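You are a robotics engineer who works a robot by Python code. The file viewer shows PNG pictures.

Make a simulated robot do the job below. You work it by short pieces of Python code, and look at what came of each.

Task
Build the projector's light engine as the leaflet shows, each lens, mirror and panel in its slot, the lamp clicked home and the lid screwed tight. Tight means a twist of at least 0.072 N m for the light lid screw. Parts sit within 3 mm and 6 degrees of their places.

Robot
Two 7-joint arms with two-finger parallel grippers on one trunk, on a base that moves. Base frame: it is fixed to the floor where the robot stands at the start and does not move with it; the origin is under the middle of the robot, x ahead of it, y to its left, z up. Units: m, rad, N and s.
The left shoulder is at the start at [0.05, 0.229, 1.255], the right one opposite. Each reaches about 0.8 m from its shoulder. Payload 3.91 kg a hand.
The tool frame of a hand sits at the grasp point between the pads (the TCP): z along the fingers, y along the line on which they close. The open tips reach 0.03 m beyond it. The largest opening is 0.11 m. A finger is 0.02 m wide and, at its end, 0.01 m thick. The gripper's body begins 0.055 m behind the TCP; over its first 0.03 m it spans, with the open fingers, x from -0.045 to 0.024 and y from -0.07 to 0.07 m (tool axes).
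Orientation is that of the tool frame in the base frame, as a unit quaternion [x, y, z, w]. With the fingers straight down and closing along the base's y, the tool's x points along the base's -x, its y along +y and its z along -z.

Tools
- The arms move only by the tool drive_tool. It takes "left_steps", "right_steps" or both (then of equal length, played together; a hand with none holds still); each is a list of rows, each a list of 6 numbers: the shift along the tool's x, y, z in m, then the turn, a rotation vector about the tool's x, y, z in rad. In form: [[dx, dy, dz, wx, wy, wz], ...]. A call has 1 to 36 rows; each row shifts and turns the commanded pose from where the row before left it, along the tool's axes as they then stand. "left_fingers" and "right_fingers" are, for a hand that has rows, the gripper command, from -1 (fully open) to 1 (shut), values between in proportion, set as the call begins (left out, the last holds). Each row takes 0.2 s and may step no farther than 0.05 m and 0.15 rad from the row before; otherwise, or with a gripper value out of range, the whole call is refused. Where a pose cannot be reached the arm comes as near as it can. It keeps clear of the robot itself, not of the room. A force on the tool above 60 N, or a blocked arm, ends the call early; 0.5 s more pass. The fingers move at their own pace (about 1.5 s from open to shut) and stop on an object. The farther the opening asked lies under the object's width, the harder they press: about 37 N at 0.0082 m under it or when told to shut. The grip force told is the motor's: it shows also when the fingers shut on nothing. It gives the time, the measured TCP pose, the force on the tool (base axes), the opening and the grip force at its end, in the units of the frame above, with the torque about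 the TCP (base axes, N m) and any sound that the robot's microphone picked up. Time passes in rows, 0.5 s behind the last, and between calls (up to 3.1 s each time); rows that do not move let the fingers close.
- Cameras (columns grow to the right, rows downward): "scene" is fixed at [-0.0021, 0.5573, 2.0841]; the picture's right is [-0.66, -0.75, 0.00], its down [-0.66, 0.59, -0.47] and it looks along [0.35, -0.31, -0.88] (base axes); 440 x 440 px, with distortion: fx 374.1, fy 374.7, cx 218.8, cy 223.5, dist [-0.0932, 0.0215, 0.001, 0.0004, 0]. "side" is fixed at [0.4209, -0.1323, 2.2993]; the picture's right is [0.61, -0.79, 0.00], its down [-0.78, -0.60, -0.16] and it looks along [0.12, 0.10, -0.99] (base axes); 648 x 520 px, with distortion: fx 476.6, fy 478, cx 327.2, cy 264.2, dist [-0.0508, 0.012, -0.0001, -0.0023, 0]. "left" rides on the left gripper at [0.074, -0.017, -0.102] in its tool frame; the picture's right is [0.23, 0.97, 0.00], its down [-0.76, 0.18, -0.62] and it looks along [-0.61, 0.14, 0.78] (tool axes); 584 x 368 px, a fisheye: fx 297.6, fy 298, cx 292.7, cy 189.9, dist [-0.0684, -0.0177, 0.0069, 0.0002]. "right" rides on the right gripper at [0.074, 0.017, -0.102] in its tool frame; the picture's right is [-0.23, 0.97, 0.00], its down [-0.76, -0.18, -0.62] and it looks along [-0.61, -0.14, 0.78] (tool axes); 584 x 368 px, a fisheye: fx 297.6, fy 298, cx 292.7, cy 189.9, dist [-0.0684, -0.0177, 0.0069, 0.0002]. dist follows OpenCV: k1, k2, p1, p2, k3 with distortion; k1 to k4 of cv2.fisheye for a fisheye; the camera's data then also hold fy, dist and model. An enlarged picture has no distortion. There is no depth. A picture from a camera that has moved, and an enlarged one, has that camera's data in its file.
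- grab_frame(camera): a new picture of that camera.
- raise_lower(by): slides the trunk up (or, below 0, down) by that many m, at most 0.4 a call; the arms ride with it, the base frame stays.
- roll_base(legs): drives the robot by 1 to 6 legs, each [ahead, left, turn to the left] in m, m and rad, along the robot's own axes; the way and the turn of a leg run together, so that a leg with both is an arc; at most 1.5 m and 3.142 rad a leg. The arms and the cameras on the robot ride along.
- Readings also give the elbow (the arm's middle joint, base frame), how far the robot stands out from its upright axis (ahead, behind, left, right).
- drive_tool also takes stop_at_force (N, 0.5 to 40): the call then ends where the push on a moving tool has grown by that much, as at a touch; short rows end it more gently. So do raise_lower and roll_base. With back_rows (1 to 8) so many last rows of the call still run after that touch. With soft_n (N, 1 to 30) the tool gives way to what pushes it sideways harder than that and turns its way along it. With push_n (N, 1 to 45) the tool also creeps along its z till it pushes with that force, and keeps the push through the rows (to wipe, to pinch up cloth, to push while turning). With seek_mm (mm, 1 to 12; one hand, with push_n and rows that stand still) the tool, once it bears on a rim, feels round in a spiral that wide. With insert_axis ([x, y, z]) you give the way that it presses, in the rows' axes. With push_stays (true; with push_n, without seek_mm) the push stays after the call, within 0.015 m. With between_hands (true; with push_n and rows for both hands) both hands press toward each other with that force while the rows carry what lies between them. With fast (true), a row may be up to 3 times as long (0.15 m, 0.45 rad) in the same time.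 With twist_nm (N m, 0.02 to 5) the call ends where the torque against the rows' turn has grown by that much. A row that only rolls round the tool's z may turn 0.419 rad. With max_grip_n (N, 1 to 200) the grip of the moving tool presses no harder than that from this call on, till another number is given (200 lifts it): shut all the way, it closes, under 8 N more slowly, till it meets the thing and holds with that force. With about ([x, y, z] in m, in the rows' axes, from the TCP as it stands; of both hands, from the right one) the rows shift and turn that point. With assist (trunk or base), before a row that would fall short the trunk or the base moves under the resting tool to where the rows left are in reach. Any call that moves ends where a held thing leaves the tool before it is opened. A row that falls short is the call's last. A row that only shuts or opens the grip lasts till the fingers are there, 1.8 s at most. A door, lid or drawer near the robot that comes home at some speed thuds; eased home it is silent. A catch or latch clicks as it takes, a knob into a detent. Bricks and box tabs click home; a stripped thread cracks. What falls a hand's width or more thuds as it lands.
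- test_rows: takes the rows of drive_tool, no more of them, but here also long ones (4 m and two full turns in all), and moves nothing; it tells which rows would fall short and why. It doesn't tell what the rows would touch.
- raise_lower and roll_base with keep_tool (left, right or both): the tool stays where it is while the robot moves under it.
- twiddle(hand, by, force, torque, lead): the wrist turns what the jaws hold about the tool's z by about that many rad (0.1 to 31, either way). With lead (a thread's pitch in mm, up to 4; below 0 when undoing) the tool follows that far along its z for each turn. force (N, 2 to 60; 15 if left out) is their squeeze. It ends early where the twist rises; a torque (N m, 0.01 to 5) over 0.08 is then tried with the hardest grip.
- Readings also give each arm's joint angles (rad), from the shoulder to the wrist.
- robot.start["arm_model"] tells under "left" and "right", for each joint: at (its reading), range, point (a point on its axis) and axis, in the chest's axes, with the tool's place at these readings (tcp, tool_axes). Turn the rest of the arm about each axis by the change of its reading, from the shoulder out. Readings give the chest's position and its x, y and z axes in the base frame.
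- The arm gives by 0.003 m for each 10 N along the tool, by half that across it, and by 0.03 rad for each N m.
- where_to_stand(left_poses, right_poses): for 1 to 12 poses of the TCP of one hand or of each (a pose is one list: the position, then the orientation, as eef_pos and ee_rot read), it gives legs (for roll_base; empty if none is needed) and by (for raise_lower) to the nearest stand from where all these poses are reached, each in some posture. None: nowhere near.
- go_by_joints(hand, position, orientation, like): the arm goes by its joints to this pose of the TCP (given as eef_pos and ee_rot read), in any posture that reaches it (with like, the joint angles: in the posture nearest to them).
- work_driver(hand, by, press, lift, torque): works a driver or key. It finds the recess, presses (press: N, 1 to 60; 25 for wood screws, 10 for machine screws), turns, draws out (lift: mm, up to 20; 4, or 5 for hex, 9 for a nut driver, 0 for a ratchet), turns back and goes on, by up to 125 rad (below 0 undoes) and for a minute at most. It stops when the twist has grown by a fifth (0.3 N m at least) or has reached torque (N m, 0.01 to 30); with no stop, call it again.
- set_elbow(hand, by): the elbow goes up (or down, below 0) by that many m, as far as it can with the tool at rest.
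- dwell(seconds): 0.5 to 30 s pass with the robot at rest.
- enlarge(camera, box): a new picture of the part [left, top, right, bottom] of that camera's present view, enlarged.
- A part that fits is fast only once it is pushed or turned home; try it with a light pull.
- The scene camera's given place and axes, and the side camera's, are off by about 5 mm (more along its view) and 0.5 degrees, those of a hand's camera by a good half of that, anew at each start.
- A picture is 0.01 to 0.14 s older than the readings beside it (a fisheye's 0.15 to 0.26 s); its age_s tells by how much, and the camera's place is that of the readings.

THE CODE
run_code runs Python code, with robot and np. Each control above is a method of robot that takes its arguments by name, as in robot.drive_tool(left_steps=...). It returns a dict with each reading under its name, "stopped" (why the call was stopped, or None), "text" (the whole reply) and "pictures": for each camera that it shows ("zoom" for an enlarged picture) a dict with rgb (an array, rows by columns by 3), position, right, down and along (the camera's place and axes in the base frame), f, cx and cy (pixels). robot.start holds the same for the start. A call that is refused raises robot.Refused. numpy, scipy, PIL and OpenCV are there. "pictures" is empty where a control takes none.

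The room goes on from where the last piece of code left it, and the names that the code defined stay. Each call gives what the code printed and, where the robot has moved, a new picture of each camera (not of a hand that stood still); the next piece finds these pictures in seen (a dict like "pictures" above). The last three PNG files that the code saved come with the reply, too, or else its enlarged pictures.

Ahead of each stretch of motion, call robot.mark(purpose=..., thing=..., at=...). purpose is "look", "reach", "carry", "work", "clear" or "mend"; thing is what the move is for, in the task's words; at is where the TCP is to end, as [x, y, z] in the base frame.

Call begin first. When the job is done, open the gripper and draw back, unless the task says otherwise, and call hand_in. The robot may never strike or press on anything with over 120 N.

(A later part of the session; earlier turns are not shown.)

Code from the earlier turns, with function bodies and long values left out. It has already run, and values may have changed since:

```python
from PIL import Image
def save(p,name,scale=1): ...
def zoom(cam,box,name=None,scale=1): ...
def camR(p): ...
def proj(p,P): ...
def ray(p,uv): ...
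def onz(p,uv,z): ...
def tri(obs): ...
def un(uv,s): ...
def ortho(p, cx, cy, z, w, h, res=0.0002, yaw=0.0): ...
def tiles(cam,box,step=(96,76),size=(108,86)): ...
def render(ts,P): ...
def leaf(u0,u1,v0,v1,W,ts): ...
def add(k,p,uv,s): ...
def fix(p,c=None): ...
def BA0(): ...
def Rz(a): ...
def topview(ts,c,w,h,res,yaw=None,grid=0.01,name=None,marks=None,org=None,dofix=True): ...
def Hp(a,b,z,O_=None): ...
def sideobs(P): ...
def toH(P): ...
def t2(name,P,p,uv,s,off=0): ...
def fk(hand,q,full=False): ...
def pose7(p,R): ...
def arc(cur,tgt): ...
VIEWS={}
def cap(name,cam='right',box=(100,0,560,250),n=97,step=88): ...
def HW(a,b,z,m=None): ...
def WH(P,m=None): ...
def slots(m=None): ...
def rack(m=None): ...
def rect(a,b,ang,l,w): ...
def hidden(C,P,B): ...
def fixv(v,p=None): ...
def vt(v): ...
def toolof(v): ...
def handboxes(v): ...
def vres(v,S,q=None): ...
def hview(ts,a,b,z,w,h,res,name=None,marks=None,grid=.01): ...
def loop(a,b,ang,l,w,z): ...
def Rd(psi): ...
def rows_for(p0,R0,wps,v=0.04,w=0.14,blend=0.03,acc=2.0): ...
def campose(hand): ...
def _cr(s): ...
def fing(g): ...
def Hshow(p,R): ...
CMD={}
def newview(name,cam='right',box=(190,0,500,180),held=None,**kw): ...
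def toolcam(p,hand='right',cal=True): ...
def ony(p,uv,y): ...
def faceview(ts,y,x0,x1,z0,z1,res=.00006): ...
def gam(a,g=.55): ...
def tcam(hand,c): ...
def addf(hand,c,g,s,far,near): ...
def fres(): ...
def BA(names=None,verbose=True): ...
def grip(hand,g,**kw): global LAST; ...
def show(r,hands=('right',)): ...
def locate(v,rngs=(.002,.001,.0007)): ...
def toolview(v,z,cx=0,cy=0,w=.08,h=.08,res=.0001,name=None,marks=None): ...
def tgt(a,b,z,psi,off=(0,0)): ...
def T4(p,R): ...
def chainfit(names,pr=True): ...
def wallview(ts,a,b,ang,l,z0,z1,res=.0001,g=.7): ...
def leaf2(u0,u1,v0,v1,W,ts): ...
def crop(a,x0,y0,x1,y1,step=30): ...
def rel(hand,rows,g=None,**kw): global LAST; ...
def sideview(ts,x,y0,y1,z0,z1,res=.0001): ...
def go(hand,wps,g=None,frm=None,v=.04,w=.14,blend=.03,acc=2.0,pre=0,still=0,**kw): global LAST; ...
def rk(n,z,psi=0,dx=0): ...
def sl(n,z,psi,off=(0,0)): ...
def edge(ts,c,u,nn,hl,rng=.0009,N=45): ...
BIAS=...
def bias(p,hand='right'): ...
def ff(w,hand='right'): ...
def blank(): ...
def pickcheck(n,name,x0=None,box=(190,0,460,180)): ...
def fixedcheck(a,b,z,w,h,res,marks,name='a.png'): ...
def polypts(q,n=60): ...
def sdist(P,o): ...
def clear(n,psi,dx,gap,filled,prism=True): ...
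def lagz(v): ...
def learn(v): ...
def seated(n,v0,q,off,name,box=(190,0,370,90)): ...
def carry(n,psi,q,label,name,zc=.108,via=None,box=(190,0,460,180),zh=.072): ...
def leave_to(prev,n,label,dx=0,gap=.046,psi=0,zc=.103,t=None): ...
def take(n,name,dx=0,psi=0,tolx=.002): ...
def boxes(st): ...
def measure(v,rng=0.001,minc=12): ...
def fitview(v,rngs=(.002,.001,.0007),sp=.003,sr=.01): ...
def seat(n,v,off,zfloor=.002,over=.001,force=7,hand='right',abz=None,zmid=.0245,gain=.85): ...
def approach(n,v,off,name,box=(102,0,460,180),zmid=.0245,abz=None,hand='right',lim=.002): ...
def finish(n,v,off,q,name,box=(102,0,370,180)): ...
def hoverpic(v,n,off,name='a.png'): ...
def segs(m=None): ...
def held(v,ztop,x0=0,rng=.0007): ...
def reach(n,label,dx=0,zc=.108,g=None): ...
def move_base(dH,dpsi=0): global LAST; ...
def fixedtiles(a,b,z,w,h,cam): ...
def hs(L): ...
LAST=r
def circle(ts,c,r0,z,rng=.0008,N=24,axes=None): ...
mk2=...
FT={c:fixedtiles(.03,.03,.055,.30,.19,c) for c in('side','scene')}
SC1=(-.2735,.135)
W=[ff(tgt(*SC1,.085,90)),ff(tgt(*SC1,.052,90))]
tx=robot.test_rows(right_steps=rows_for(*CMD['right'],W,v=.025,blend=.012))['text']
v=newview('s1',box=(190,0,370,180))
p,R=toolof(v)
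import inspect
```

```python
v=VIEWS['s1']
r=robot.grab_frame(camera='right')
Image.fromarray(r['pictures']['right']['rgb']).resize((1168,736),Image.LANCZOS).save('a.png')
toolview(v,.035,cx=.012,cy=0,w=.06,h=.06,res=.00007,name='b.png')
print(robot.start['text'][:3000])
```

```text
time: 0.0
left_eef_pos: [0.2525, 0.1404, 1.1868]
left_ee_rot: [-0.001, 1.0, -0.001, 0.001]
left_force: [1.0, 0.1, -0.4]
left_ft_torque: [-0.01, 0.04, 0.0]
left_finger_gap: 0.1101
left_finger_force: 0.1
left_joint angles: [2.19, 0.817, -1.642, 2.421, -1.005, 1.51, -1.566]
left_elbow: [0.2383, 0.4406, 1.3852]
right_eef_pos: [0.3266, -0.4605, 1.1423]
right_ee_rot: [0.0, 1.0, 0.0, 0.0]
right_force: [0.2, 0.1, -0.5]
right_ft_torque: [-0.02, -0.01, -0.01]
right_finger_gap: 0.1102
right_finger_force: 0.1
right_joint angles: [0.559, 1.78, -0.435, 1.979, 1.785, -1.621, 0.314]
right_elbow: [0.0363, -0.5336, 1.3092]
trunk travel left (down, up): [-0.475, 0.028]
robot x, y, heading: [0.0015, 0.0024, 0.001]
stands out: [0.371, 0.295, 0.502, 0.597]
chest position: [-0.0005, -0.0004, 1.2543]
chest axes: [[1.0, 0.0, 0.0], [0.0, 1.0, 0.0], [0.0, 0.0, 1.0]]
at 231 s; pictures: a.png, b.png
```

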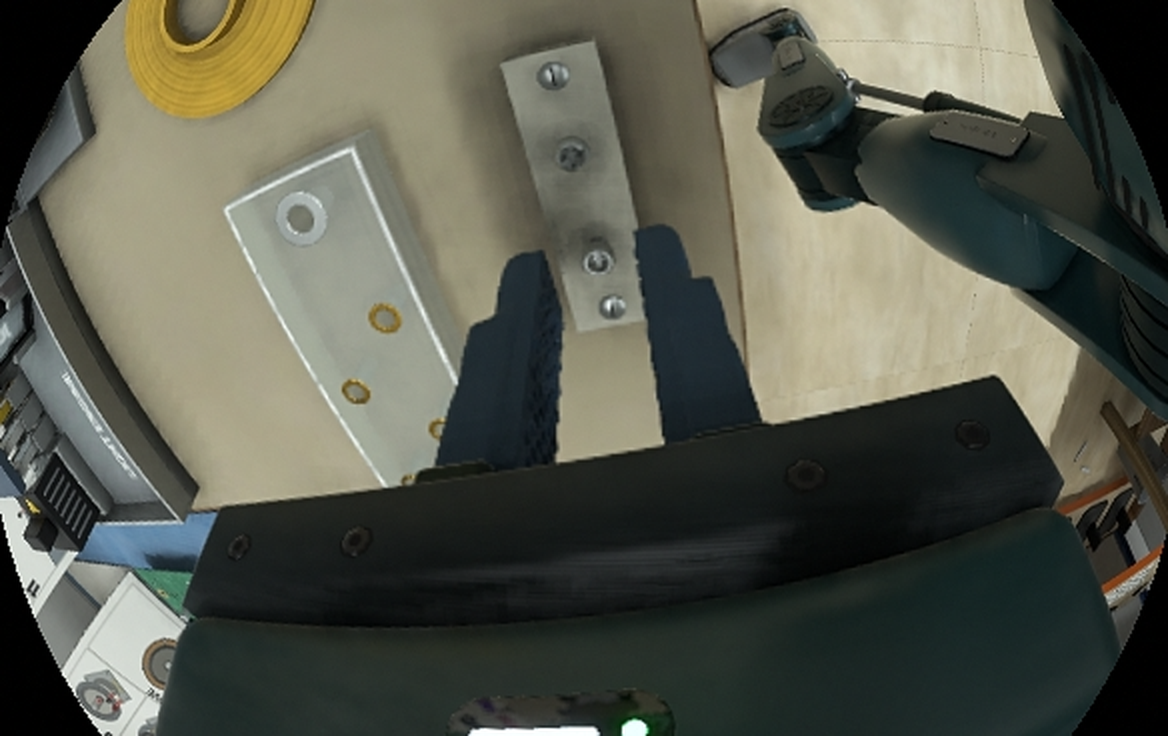

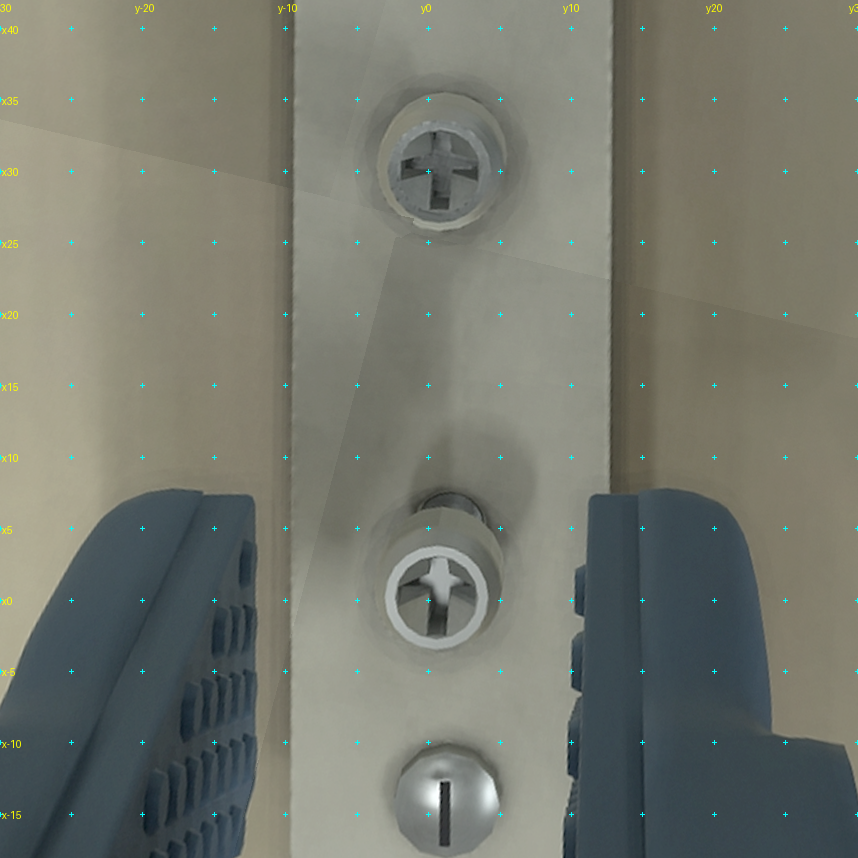

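```python
import os
print(os.getcwd(), sorted(os.listdir('.'))[:100])
print(list(VIEWS.keys()))
r=robot.grab_frame(camera='scene'); Image.fromarray(r['pictures']['scene']['rgb']).resize((880,880),Image.LANCZOS).save('a.png')
r=robot.grab_frame(camera='side'); Image.fromarray(r['pictures']['side']['rgb']).resize((1296,1040),Image.LANCZOS).save('b.png')
```

```text
/workdir/runs/start0 ['.link', '.mark', '.new', '.shown', 'a.png', 'b.png', 'c.png', 'now.json', 'pics', 'printed.txt']
['v1', 'side', 'scene', 'L0', 'R0', 'v2', 'v3', 'v4', 'v5', 'v6', 'v7', 'v8', 'v9', 'v10', 'v11', 'v12', 'v13', 'v14', 'v15', 'v16', 'v17', 'v18', 'v19', 'v20', 'v21', 'v22', 'v23', 'v24', 'v25', 'v26', 'v28', 'v29', 'v30', 'v31', 'v32', 'v33a', 'v33', 'v34', 'v35', 'v36', 'v37', 'v38', 'v39', 'v40a', 'v40', 'v41', 'v42', 'v43', 'v44', 'v45', 'v46', 'v47', 'v48', 'v49', 'v52', 'v53', 'v54', 'v55', 'v56', 'v57', 'v58', 'v59', 'v60', 'l1', 'v61', 'v62', 'l2', 'v63', 'v64', 'v65', 'l3', 'l4', 'l5', 'l6', 'l7', 'l8', 's0', 's1']
at 231 s; pictures: a.png, b.png
```

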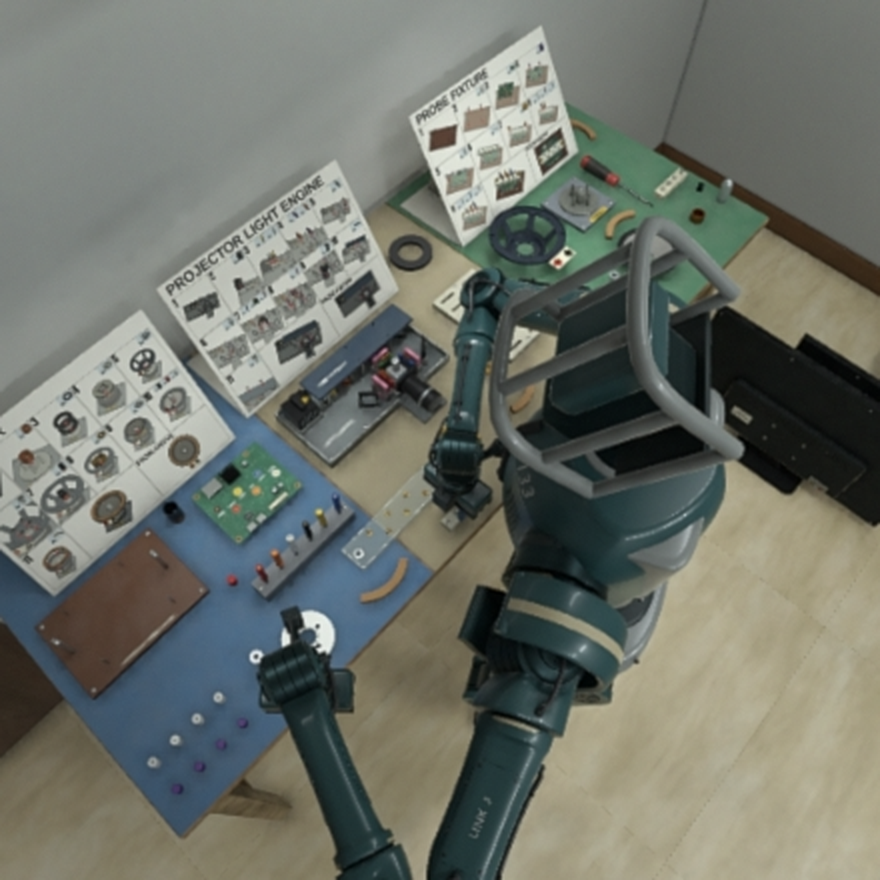

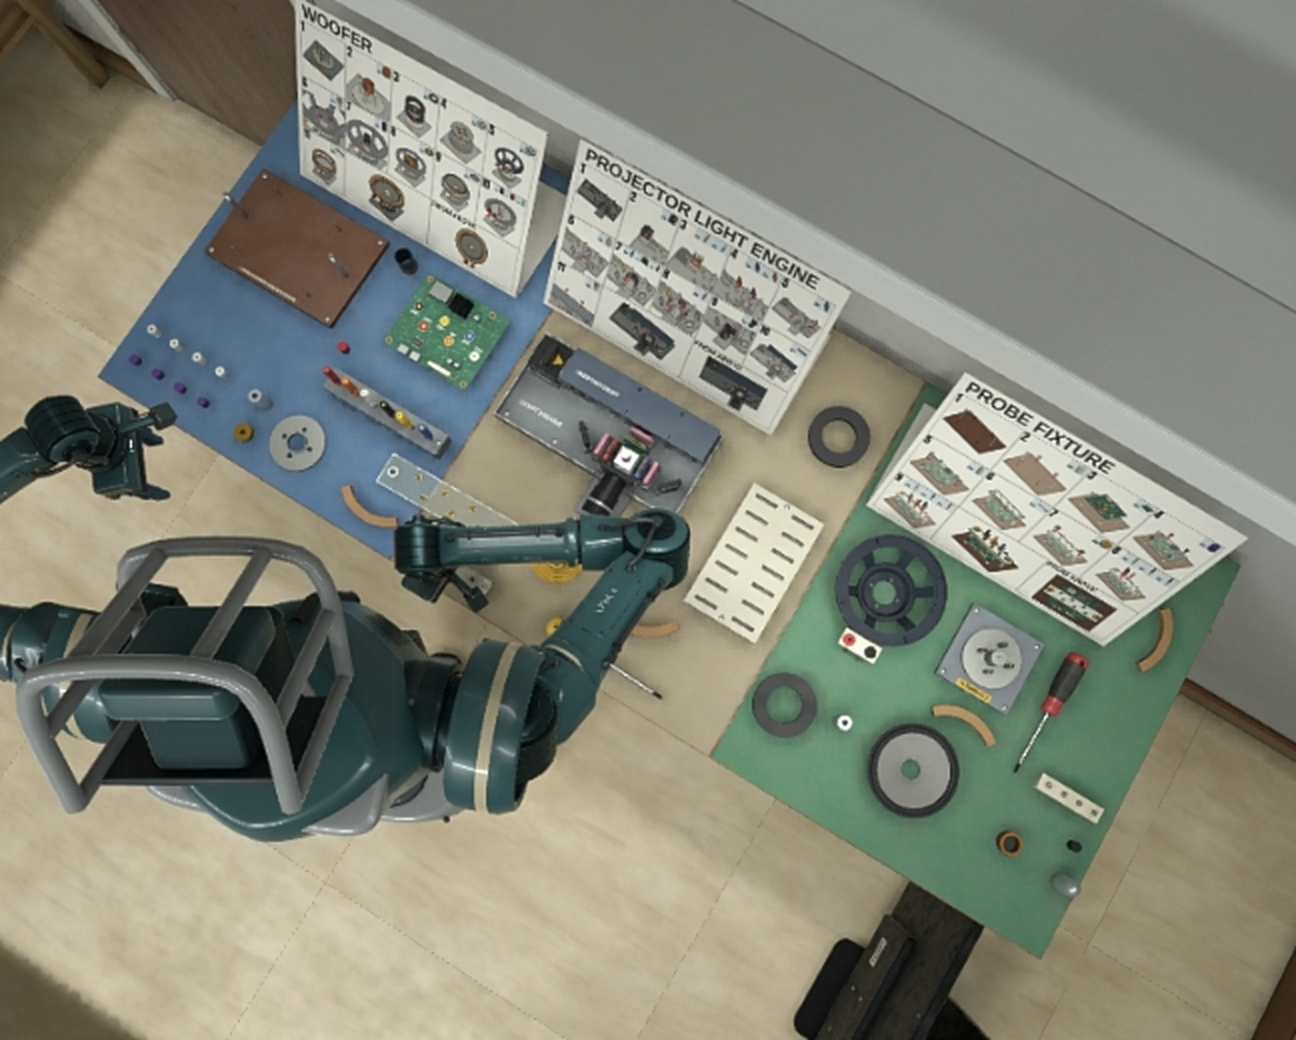

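```python
z=zoom('side',[262,125,322,185]); Image.fromarray(z['rgb']).rotate(33,Image.BICUBIC).resize((900,900),Image.LANCZOS).save('a.png')
z=zoom('scene',[100,165,150,215]); Image.fromarray(z['rgb']).rotate(-36,Image.BICUBIC).resize((900,900),Image.LANCZOS).save('b.png')
```

```text
at 231 s; pictures: a.png, b.png
```

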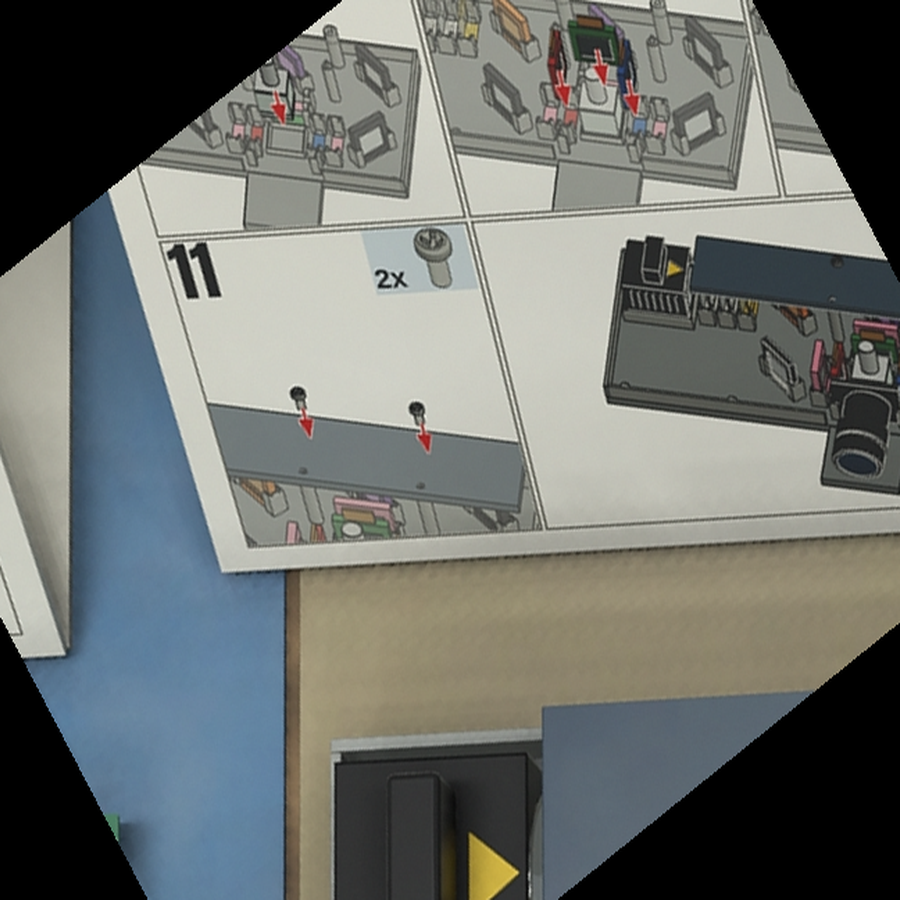

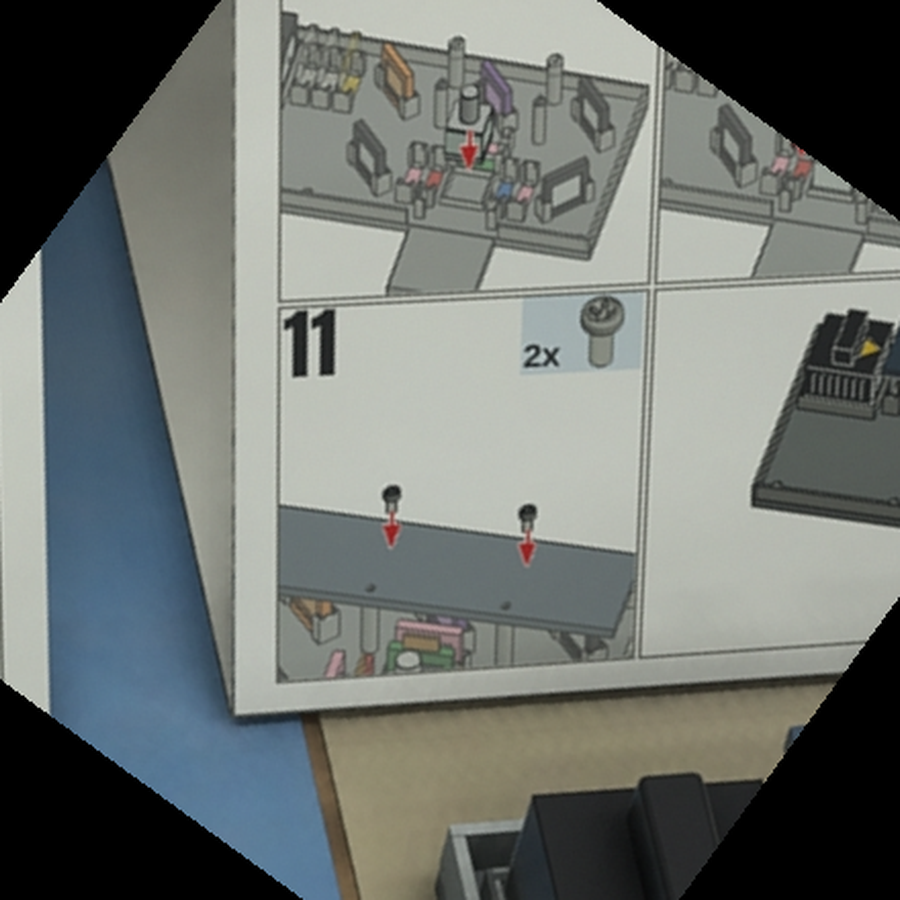

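```python
pc,Rc=CMD['right']
robot.mark(purpose='reach',thing='lid screw',at=[float(x) for x in HW(-.2735,.135,.0423)])
go('right',[(pc+Rc@np.array([0.0001,0.0005,0.0085]),Rc)],v=.004,acc=1,still=2,g=fing(.016),stop_at_force=6)
v=newview('s2',box=(230,50,400,200))
ims=[np.array(toolview(v,z,cx=0.002,cy=0,w=.03,h=.03,res=.00006)) for z in (.0255,.0265,.0275)]
Image.fromarray(np.hstack(ims)).save('a.png')
```

```text
t 232.3 stop: None right eefH [-271.3  135.8   44.2] F [0.5, 0.8, -0.8] T [0.01, -0.01, -0.02] gap 0.016 0.1 q [ 0.97  0.44 -1.67  2.22  0.92 -1.62  0.59]
    6 rows; aim H mm [-276.3   138.67   37.9 ] psi 90.00
at 232 s; pictures: scene, right, side, a.png
```

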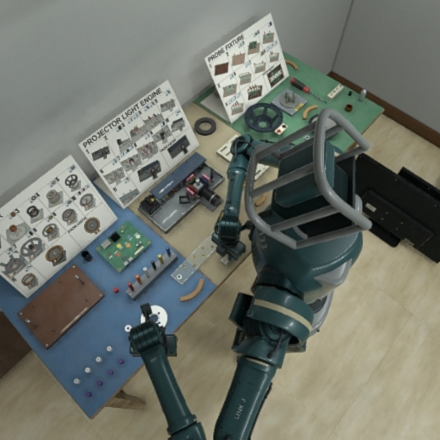

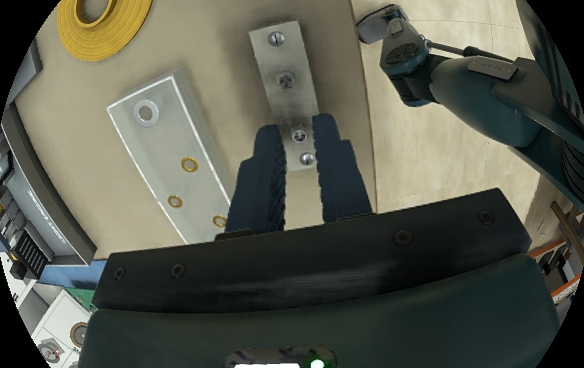

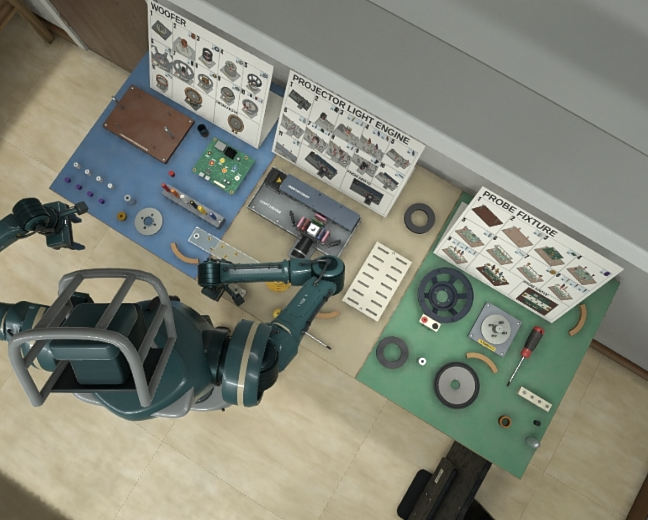

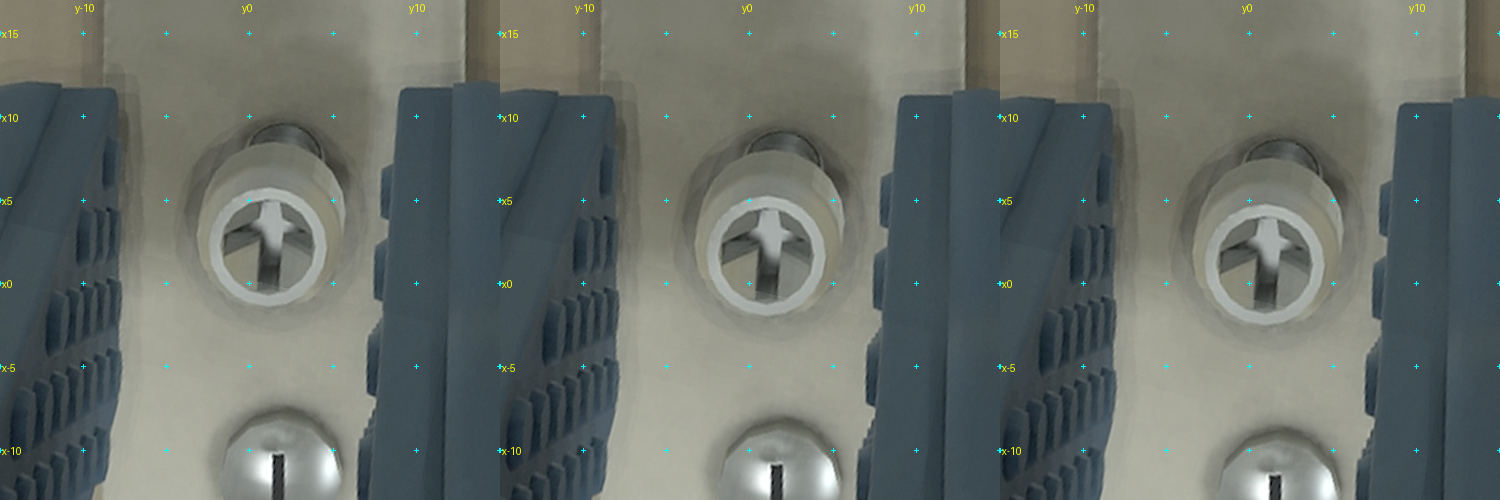

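```python
v=newview('s2',box=(190,0,500,200))
import cv2
def tplane(v,z,x0,x1,y0,y1,res=.00005):
    ts=[toolcam(t,v['cam']) for t in v['tiles']]
    Y,X=np.meshgrid(np.arange(y0,y1,res),np.arange(x1,x0,-res)); return render(ts,np.stack([X,Y,0*X+z],-1)).astype(np.float32)
def match(va,za,pa,vb,zb,pb,r=.004,s=.004,res=.00005):
    A=tplane(va,za,pa[0]-r,pa[0]+r,pa[1]-r,pa[1]+r,res); B=tplane(vb,zb,pb[0]-r-s,pb[0]+r+s,pb[1]-r-s,pb[1]+r+s,res)
    m=cv2.matchTemplate(B,A,cv2.TM_CCOEFF_NORMED); _,q,_,l=cv2.minMaxLoc(m)
    return np.array([pb[0]+s-l[1]*res,pb[1]-s+l[0]*res]),q
s1=VIEWS['s1']
for z in (.026,.027,.028,.029):
    a,q1=match(s1,.035,(.0002,.0006),v,z,(.001,.001)); b,q2=match(s1,.035,(.0301,.0007),v,z,(.031,.001))
    print(z,np.round(a*1000,2),np.round(b*1000,2),round(np.linalg.norm(a-b)*1000,2),round(q1,2),round(q2,2))
Image.fromarray(np.hstack([np.array(toolview(s1,.044,cx=.015,w=.03,h=.09,res=.0001)),np.array(toolview(v,.037,cx=.015,w=.03,h=.09,res=.0001))])).save('a.png')
for z in (.035,.036,.037,.038):
    a,q1=match(s1,.044,(-.0195,.0005),v,z,(-.019,.001),r=.005); b,q2=match(s1,.044,(.0495,.0005),v,z,(.05,.001),r=.005)
    print(z,np.round(a*1000,2),np.round(b*1000,2),round(np.linalg.norm(a-b)*1000,2),round(q1,2),round(q2,2))
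```

```text
0.026 [1.95 1.05] [31.35  1.2 ] 29.4 0.91 0.89
0.027 [1.45 1.  ] [31.05  1.1 ] 29.6 0.92 0.9
0.028 [0.9 0.9] [30.75  1.  ] 29.85 0.93 0.91
0.029 [0.4 0.8] [30.45  0.9 ] 30.05 0.93 0.91
0.035 [-17.5   0.9] [50.35  0.95] 67.85 0.97 0.94
0.036 [-18.1    0.85] [50.2   0.85] 68.3 0.97 0.95
0.037 [-18.75   0.75] [50.05  0.75] 68.8 0.98 0.95
0.038 [-19.35   0.65] [49.95  0.7 ] 69.3 0.98 0.95
at 232 s; pictures: a.png
```

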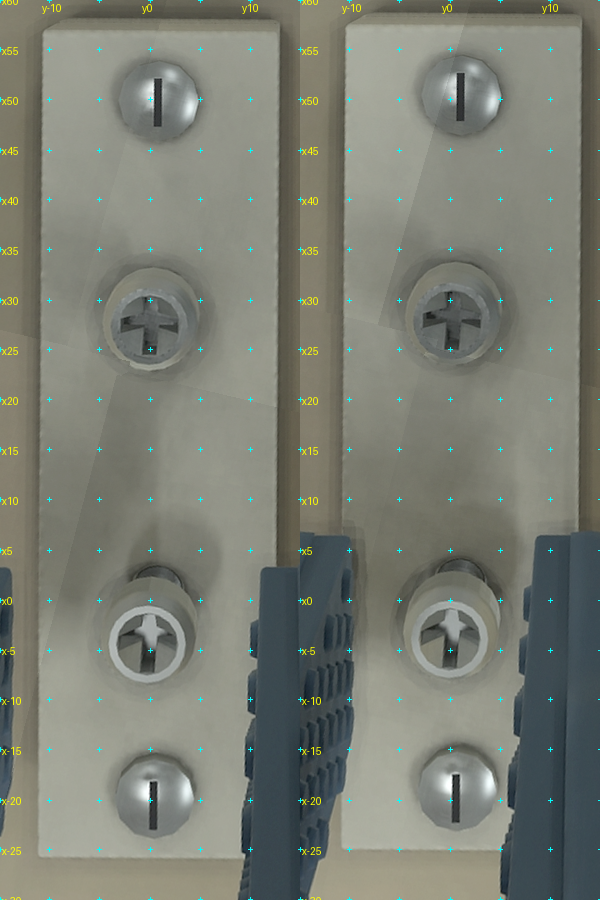

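```python
pc,Rc=CMD['right']
go('right',[(pc+Rc@np.array([0.0005,0.0008,0.0022]),Rc)],v=.002,acc=1,still=2)
v=newview('s3',box=(190,0,500,200))
def holder(v,z0):
    out=[]
    for z in (z0+.008,z0+.011):
        a,q1=match(s1,.044,(-.0195,.0005),v,z,(-.019,.001),r=.005); b,q2=match(s1,.044,(.0495,.0005),v,z,(.05,.001),r=.005); out.append((z,np.linalg.norm(a-b)))
    zz=out[0][0]+(.069-out[0][1])*(out[1][0]-out[0][0])/(out[1][1]-out[0][1]); zh=zz-.044+.0353
    print('head top z_tool',round(zh*1000,2)); return zh
zh=holder(v,.026)
print(match(s1,.035,(.0002,.0006),v,zh,(.001,.001)),match(s1,.035,(.0301,.0007),v,zh,(.031,.001)))
toolview(v,zh,cx=0.002,cy=0,w=.03,h=.03,res=.00005,name='a.png')
```

```text
t 233.4 stop: None right eefH [-274.   134.8   41.5] F [0.0, 0.7, -0.8] T [-0.04, 0.02, 0.0] gap 0.016 0.0 q [ 0.96  0.44 -1.67  2.22  0.92 -1.62  0.59]
    5 rows; aim H mm [-277.1   138.17   35.7 ] psi 90.00
head top z_tool 27.2
(array([0.0004, 0.0001]), 0.8904721140861511) (array([0.0304, 0.0003]), 0.8774246573448181)
at 233 s; pictures: scene, side, a.png
```

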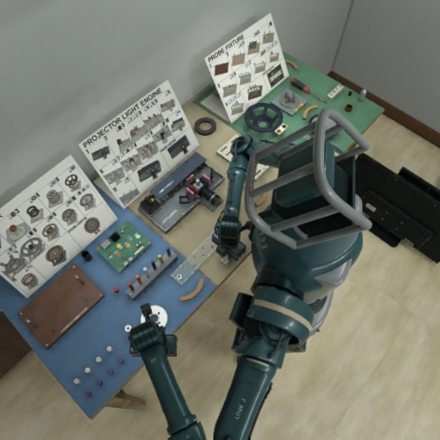

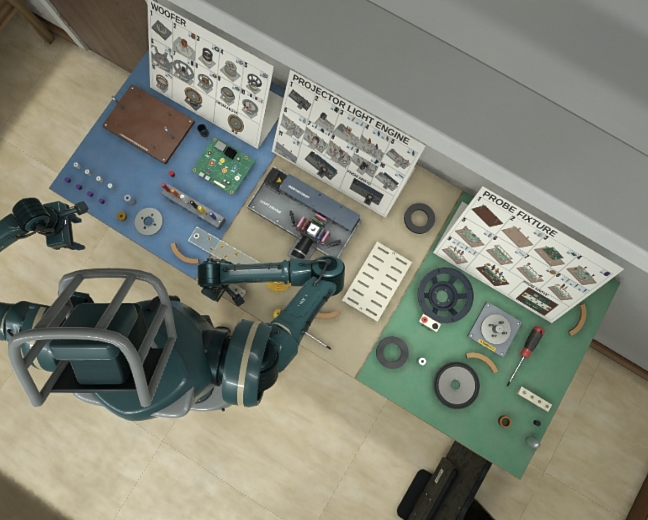

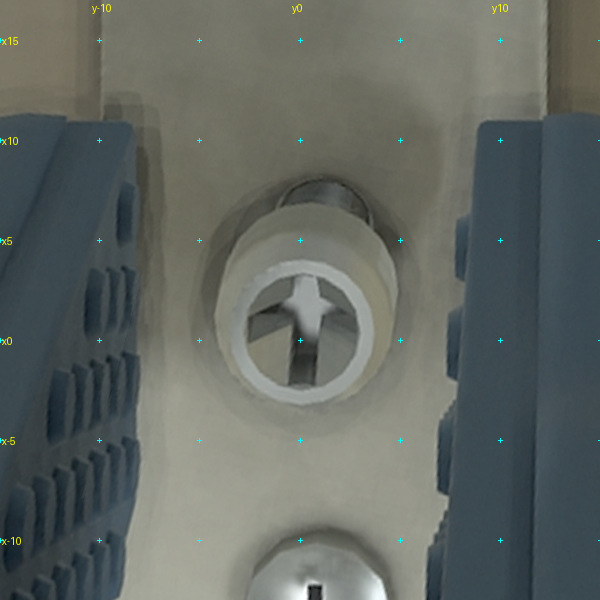

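```python
pc,Rc=CMD['right']
go('right',[(pc+Rc@np.array([0.0002,0.0,0.0008]),Rc)],v=.002,acc=1,still=4,g=1,max_grip_n=20)
v=newview('s4',box=(190,0,500,200)); zh=holder(v,.026)
a=np.array(toolview(v,zh,cx=0.002,cy=0,w=.03,h=.03,res=.00005))
if 0.005<LAST['right_finger_gap']<0.0095:
    pc,Rc=CMD['right']
    robot.mark(purpose='carry',thing='lid screw',at=[float(x) for x in HW(.0979,.03715,.095)])
    go('right',[(pc+[0,0,.024],Rc)],v=.006,acc=1.5,still=1,stop_at_force=10)
    v=newview('s5',box=(190,0,500,200))
    b=np.array(toolview(v,zh,cx=0.002,cy=0,w=.03,h=.03,res=.00005)); a=np.hstack([a,b])
Image.fromarray(a).save('a.png')
```

```text
t 235.4 stop: None right eefH [-271.9  133.9   41.5] F [-0.3, 0.2, 3.1] T [0.0, 0.01, -0.03] gap 0.0077 26.0 q [ 0.96  0.44 -1.67  2.22  0.91 -1.62  0.59]
    6 rows; aim H mm [-277.1   137.97   34.9 ] psi 90.00
head top z_tool 27.16
t 237.0 stop: None right eefH [-272.3  134.7   64.6] F [-0.2, 0.0, 0.9] T [0.02, 0.03, -0.02] gap 0.0077 26.2 q [ 0.99  0.44 -1.63  2.26  0.97 -1.67  0.61]
    7 rows; aim H mm [-277.1   137.97   58.9 ] psi 90.00
at 237 s; pictures: scene, right, side, a.png
```

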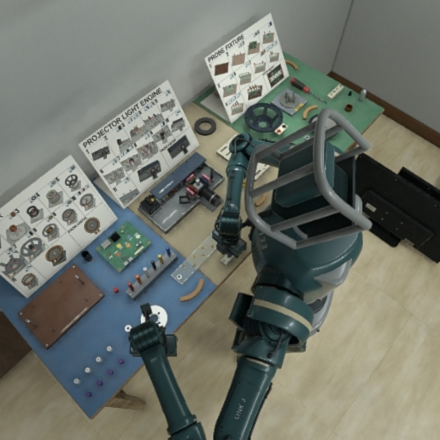

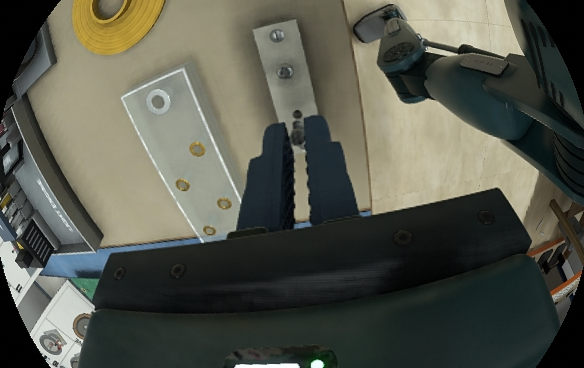

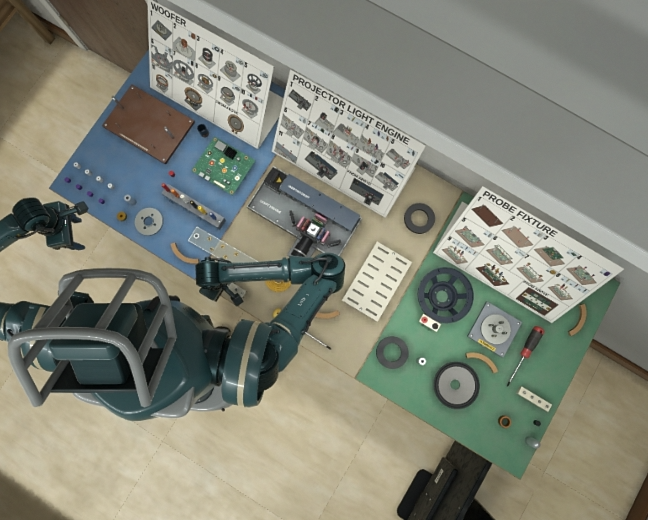

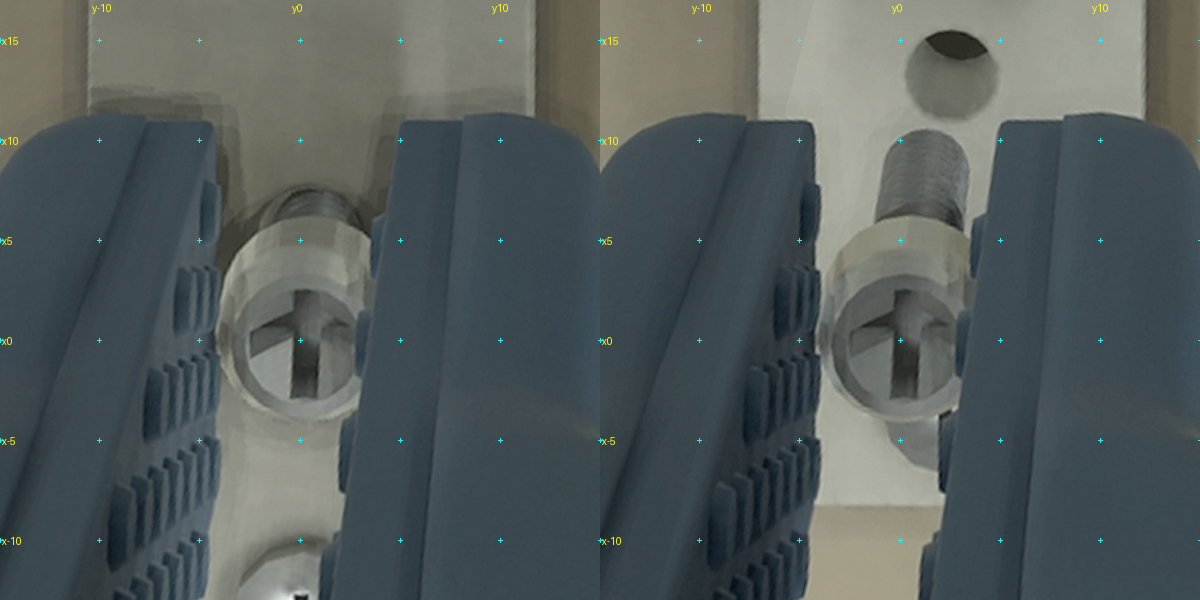

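```python
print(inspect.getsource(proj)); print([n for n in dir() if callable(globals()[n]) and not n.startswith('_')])
from scipy.optimize import least_squares
cs={c:fix({**robot.start['pictures'][c],'cam':c}) for c in ('side','scene')}
for n,(u1,u2) in {'TL':((580,140),(157,288)),'TR':((851,289),(335,160)),'BL':((543,301),(248,415)),'BR':((771,433),(399,291))}.items():
    f=lambda p:np.r_[proj(cs['side'],p[None])[0]-(np.array(u1)/2-.5),proj(cs['scene'],p[None])[0]-(np.array(u2)/2-.5)]
    s=least_squares(f,HW(.2,0,.1)); print(n,np.round(WH(s.x)*1000),np.round(s.fun,1))
print(robot.start['arm_model']['right'])
print(LAST['text'])
pc,Rc=CMD['right']
for b in (.03715,-.03805):
  for psi in (-60,-30,0,30,60,90,120,150):
    t=tgt(.0979,b,.088,psi); rows=rows_for(pc,Rc,[(pc+[0,0,.06],Rc),(t[0]+[0,0,.03],t[1]),t],v=.06,w=.2)
    r=robot.test_rows(right_steps=rows); print(b,psi,r['text'][:300].replace('\n',' | '))
blank()
```

```text
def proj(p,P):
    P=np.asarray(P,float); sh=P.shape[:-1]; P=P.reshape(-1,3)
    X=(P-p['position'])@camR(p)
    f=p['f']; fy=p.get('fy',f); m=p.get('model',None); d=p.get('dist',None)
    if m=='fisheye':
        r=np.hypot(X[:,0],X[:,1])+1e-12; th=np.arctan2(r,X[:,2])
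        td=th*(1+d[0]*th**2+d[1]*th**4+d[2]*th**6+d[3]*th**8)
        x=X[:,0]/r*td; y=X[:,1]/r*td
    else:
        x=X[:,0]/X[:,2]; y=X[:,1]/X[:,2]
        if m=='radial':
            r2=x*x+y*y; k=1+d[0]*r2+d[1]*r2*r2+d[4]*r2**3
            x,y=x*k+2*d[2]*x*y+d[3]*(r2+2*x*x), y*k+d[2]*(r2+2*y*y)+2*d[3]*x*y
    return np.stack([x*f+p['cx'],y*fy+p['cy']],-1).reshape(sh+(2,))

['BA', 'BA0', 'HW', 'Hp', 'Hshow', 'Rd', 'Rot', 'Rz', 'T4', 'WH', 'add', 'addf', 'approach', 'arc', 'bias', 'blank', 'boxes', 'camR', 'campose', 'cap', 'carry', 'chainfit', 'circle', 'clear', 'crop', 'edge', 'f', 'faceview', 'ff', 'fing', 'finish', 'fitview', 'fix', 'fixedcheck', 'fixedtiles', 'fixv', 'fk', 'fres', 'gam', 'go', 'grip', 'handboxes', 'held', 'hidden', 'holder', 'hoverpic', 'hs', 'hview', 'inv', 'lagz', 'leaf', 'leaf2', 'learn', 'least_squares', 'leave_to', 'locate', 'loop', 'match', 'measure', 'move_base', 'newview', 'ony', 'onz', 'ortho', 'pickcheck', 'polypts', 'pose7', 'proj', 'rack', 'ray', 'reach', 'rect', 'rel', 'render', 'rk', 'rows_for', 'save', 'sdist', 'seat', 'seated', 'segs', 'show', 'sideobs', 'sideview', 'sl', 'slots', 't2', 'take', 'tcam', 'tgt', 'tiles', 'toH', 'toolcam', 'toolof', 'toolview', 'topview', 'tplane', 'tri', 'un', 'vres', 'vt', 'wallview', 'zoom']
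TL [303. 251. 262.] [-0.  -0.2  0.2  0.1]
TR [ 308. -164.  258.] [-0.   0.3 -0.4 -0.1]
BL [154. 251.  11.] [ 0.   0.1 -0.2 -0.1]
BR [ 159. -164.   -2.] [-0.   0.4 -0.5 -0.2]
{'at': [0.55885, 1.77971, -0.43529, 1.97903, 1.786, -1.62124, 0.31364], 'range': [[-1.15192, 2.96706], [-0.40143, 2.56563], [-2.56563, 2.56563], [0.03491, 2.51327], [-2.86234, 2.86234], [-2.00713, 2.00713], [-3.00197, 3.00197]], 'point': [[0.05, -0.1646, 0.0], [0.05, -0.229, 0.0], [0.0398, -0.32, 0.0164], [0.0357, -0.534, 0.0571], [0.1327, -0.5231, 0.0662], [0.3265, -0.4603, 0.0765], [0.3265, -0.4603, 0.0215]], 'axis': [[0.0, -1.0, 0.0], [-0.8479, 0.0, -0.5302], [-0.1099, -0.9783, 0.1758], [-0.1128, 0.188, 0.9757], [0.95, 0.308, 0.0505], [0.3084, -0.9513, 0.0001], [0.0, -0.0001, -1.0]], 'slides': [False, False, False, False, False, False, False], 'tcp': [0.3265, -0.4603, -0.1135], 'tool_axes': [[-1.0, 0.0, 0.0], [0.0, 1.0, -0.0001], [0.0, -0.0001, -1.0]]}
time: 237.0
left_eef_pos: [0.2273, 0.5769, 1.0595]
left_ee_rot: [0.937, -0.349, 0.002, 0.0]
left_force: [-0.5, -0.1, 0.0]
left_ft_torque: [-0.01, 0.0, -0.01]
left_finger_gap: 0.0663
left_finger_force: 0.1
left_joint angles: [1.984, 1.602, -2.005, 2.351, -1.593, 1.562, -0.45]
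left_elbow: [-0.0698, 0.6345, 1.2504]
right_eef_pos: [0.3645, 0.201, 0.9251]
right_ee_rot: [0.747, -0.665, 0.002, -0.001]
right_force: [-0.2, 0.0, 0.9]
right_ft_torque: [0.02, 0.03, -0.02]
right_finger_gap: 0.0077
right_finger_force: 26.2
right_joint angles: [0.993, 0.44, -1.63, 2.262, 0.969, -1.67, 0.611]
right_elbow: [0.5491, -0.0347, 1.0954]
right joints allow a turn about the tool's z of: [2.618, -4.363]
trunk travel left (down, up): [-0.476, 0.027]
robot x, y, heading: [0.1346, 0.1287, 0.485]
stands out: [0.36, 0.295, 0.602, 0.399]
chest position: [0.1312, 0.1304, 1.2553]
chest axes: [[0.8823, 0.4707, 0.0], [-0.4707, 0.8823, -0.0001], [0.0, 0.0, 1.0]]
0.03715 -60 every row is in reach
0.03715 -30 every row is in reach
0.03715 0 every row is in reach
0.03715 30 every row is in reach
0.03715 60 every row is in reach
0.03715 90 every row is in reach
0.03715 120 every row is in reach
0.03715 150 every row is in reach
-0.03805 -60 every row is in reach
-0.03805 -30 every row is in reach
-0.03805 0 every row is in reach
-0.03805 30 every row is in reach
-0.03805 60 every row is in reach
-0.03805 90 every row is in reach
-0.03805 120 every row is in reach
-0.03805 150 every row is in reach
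at 237 s; pictures: scene, side, a.png
```

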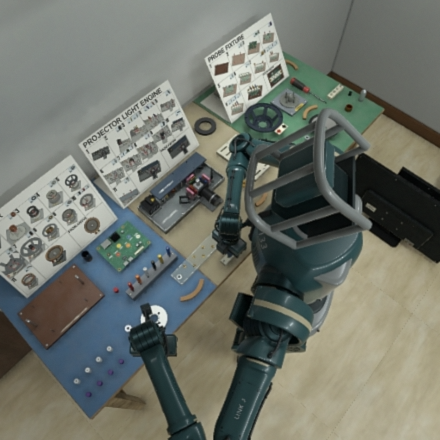

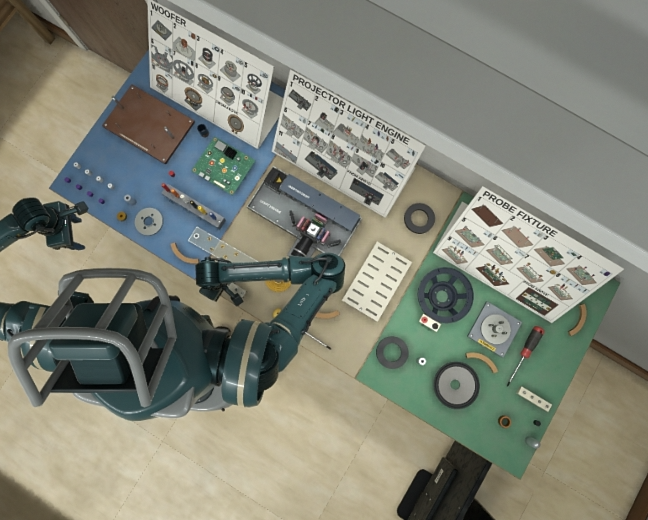

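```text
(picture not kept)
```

```python
pc,Rc=CMD['right']
t=tgt(.0979-.0015,.03715+.0015,.112,90)
r=go('right',[(HW(-.262,.135,.122),Rc),(HW(.075,.043,.130),Rc),t],v=.042,blend=.03,acc=2.5,still=2)
v=newview('s6',box=(102,0,500,200))
locate(v); 
p,R=toolof(v); print(np.round(R.T@(HW(.0979,.03715,.055)-p)*1000,2))
zl=(R.T@(HW(.0979,.03715,.055)-p))[2]
toolview(v,zl,cx=.0,cy=0,w=.05,h=.05,res=.00006,name='a.png')
```

```text
t 240.3 stop: None right eefH [101.   34.6 118.6] F [0.2, 0.1, 0.0] T [0.01, 0.02, 0.01] gap 0.0077 26.0 q [ 1.25  0.73 -1.32  1.31  1.33 -1.54 -0.64]
    16 rows; aim H mm [ 96.4   38.65 112.  ] psi 90.00
fit n 54 med 0.125 d [-1.4 -3.4 -3.  16.1  7.7 -5. ] H mm [100.91  31.18 116.04] psi 90.16 tilt(b,a) 0.21 1.14
[-4.76  2.77 61.16]
at 240 s; pictures: scene, right, side, a.png
```

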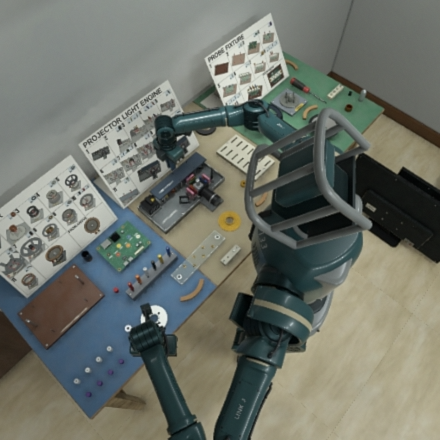

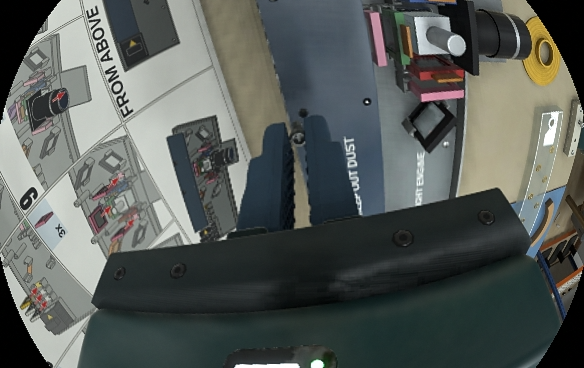

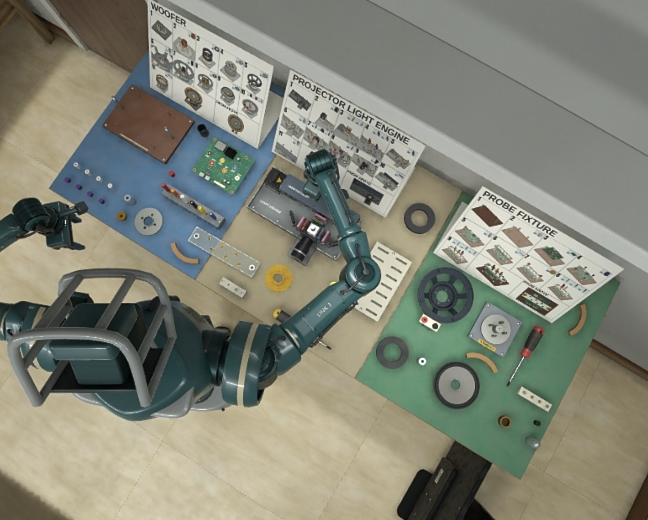

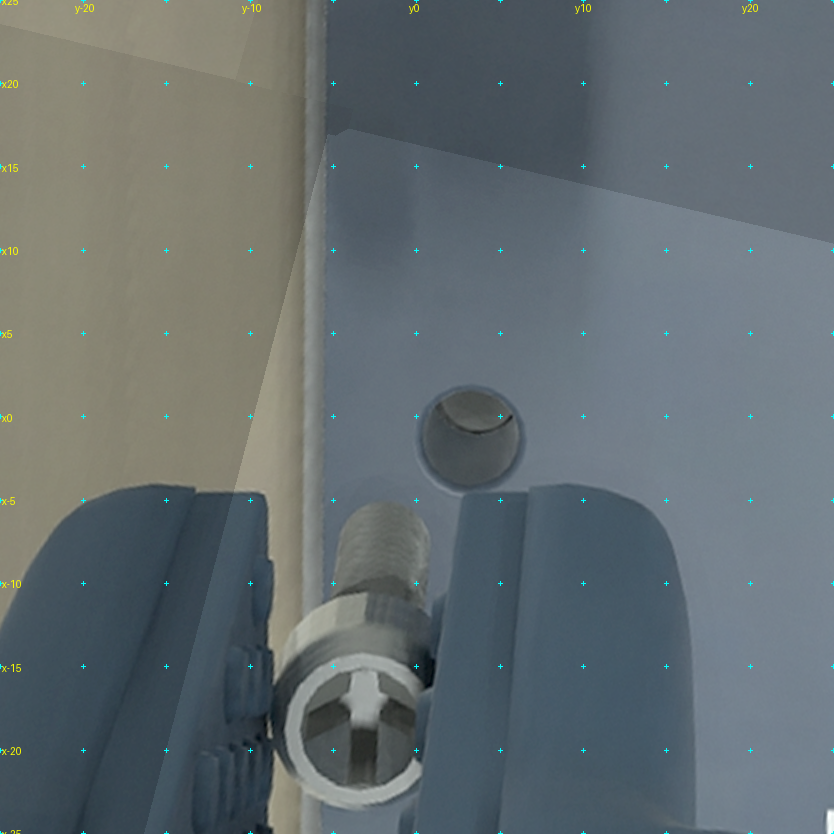

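```python
v=newview('s6',box=(190,0,460,200))
toolview(v,.0635,cx=.035,cy=.025,w=.08,h=.11,res=.0001,name='a.png')
print(Hshow(*campose('right')))
```

```text
H mm [102.69  34.44 119.  ] psi 90.45 tilt(b,a) -0.12 0.17
at 240 s; pictures: a.png
```

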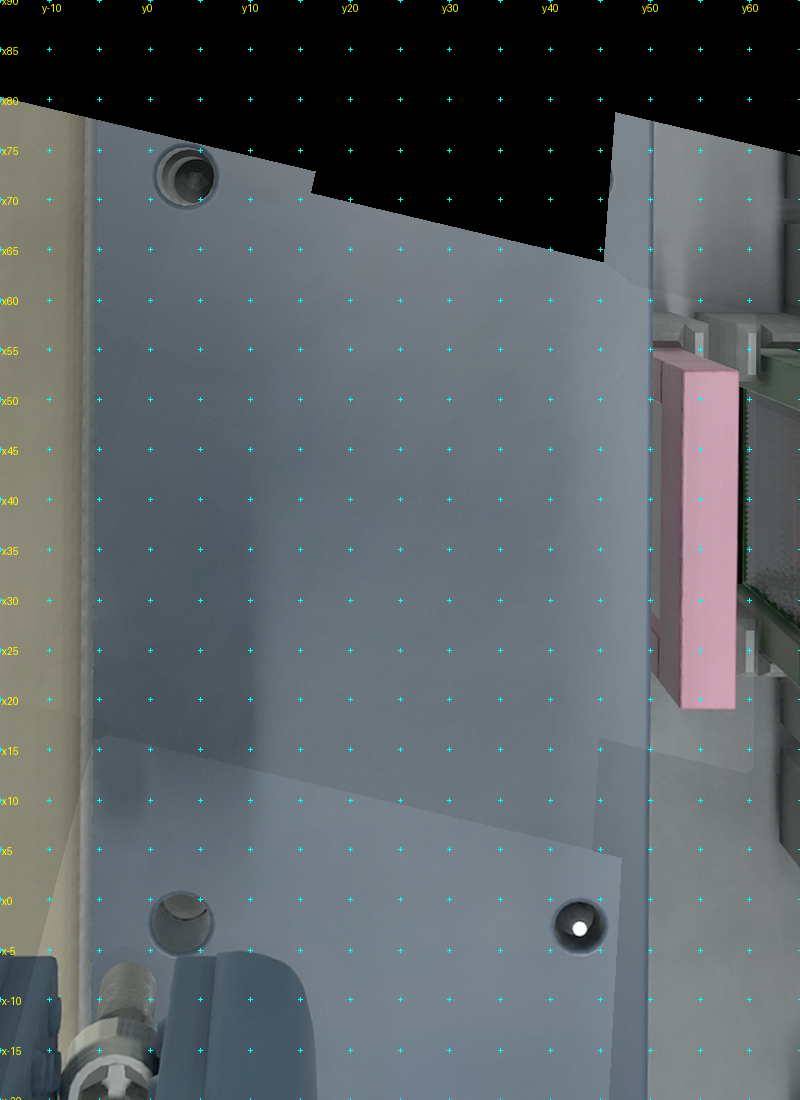

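```python
pc,Rc=CMD['right']
r=go('right',[(pc+Rc@np.array([-.0022,.0035,.0145]),Rc)],v=.005,acc=1.5,still=2)
v=newview('s7',box=(190,0,460,200))
def lidfit(v,z0,guess=(0,0),pin=True):
    ts=[toolcam(t,v['cam']) for t in v['tiles']]
    c=circle(ts,(guess[0]-.0004,guess[1]+.0399),.0024,z0,rng=.0009)
    return c
im=toolview(v,.0495,cx=.005,cy=.02,w=.07,h=.04,res=.00005,name='a.png')
toolview(v,.0495,cx=.035,cy=.025,w=.08,h=.11,res=.0001,name='b.png')
print(Hshow(*campose('right')))
```

```text
t 241.8 stop: None right eefH [ 97.4  38.1 104.9] F [-0.2, 0.0, -0.5] T [-0.01, -0.03, 0.0] gap 0.0077 26.5 q [ 1.22  0.72 -1.32  1.31  1.32 -1.52 -0.63]
    7 rows; aim H mm [92.9  40.85 97.5 ] psi 90.00
H mm [ 96.98  37.51 105.11] psi 90.45 tilt(b,a) -0.10 0.02
at 242 s; pictures: scene, right, side, a.png, b.png
```

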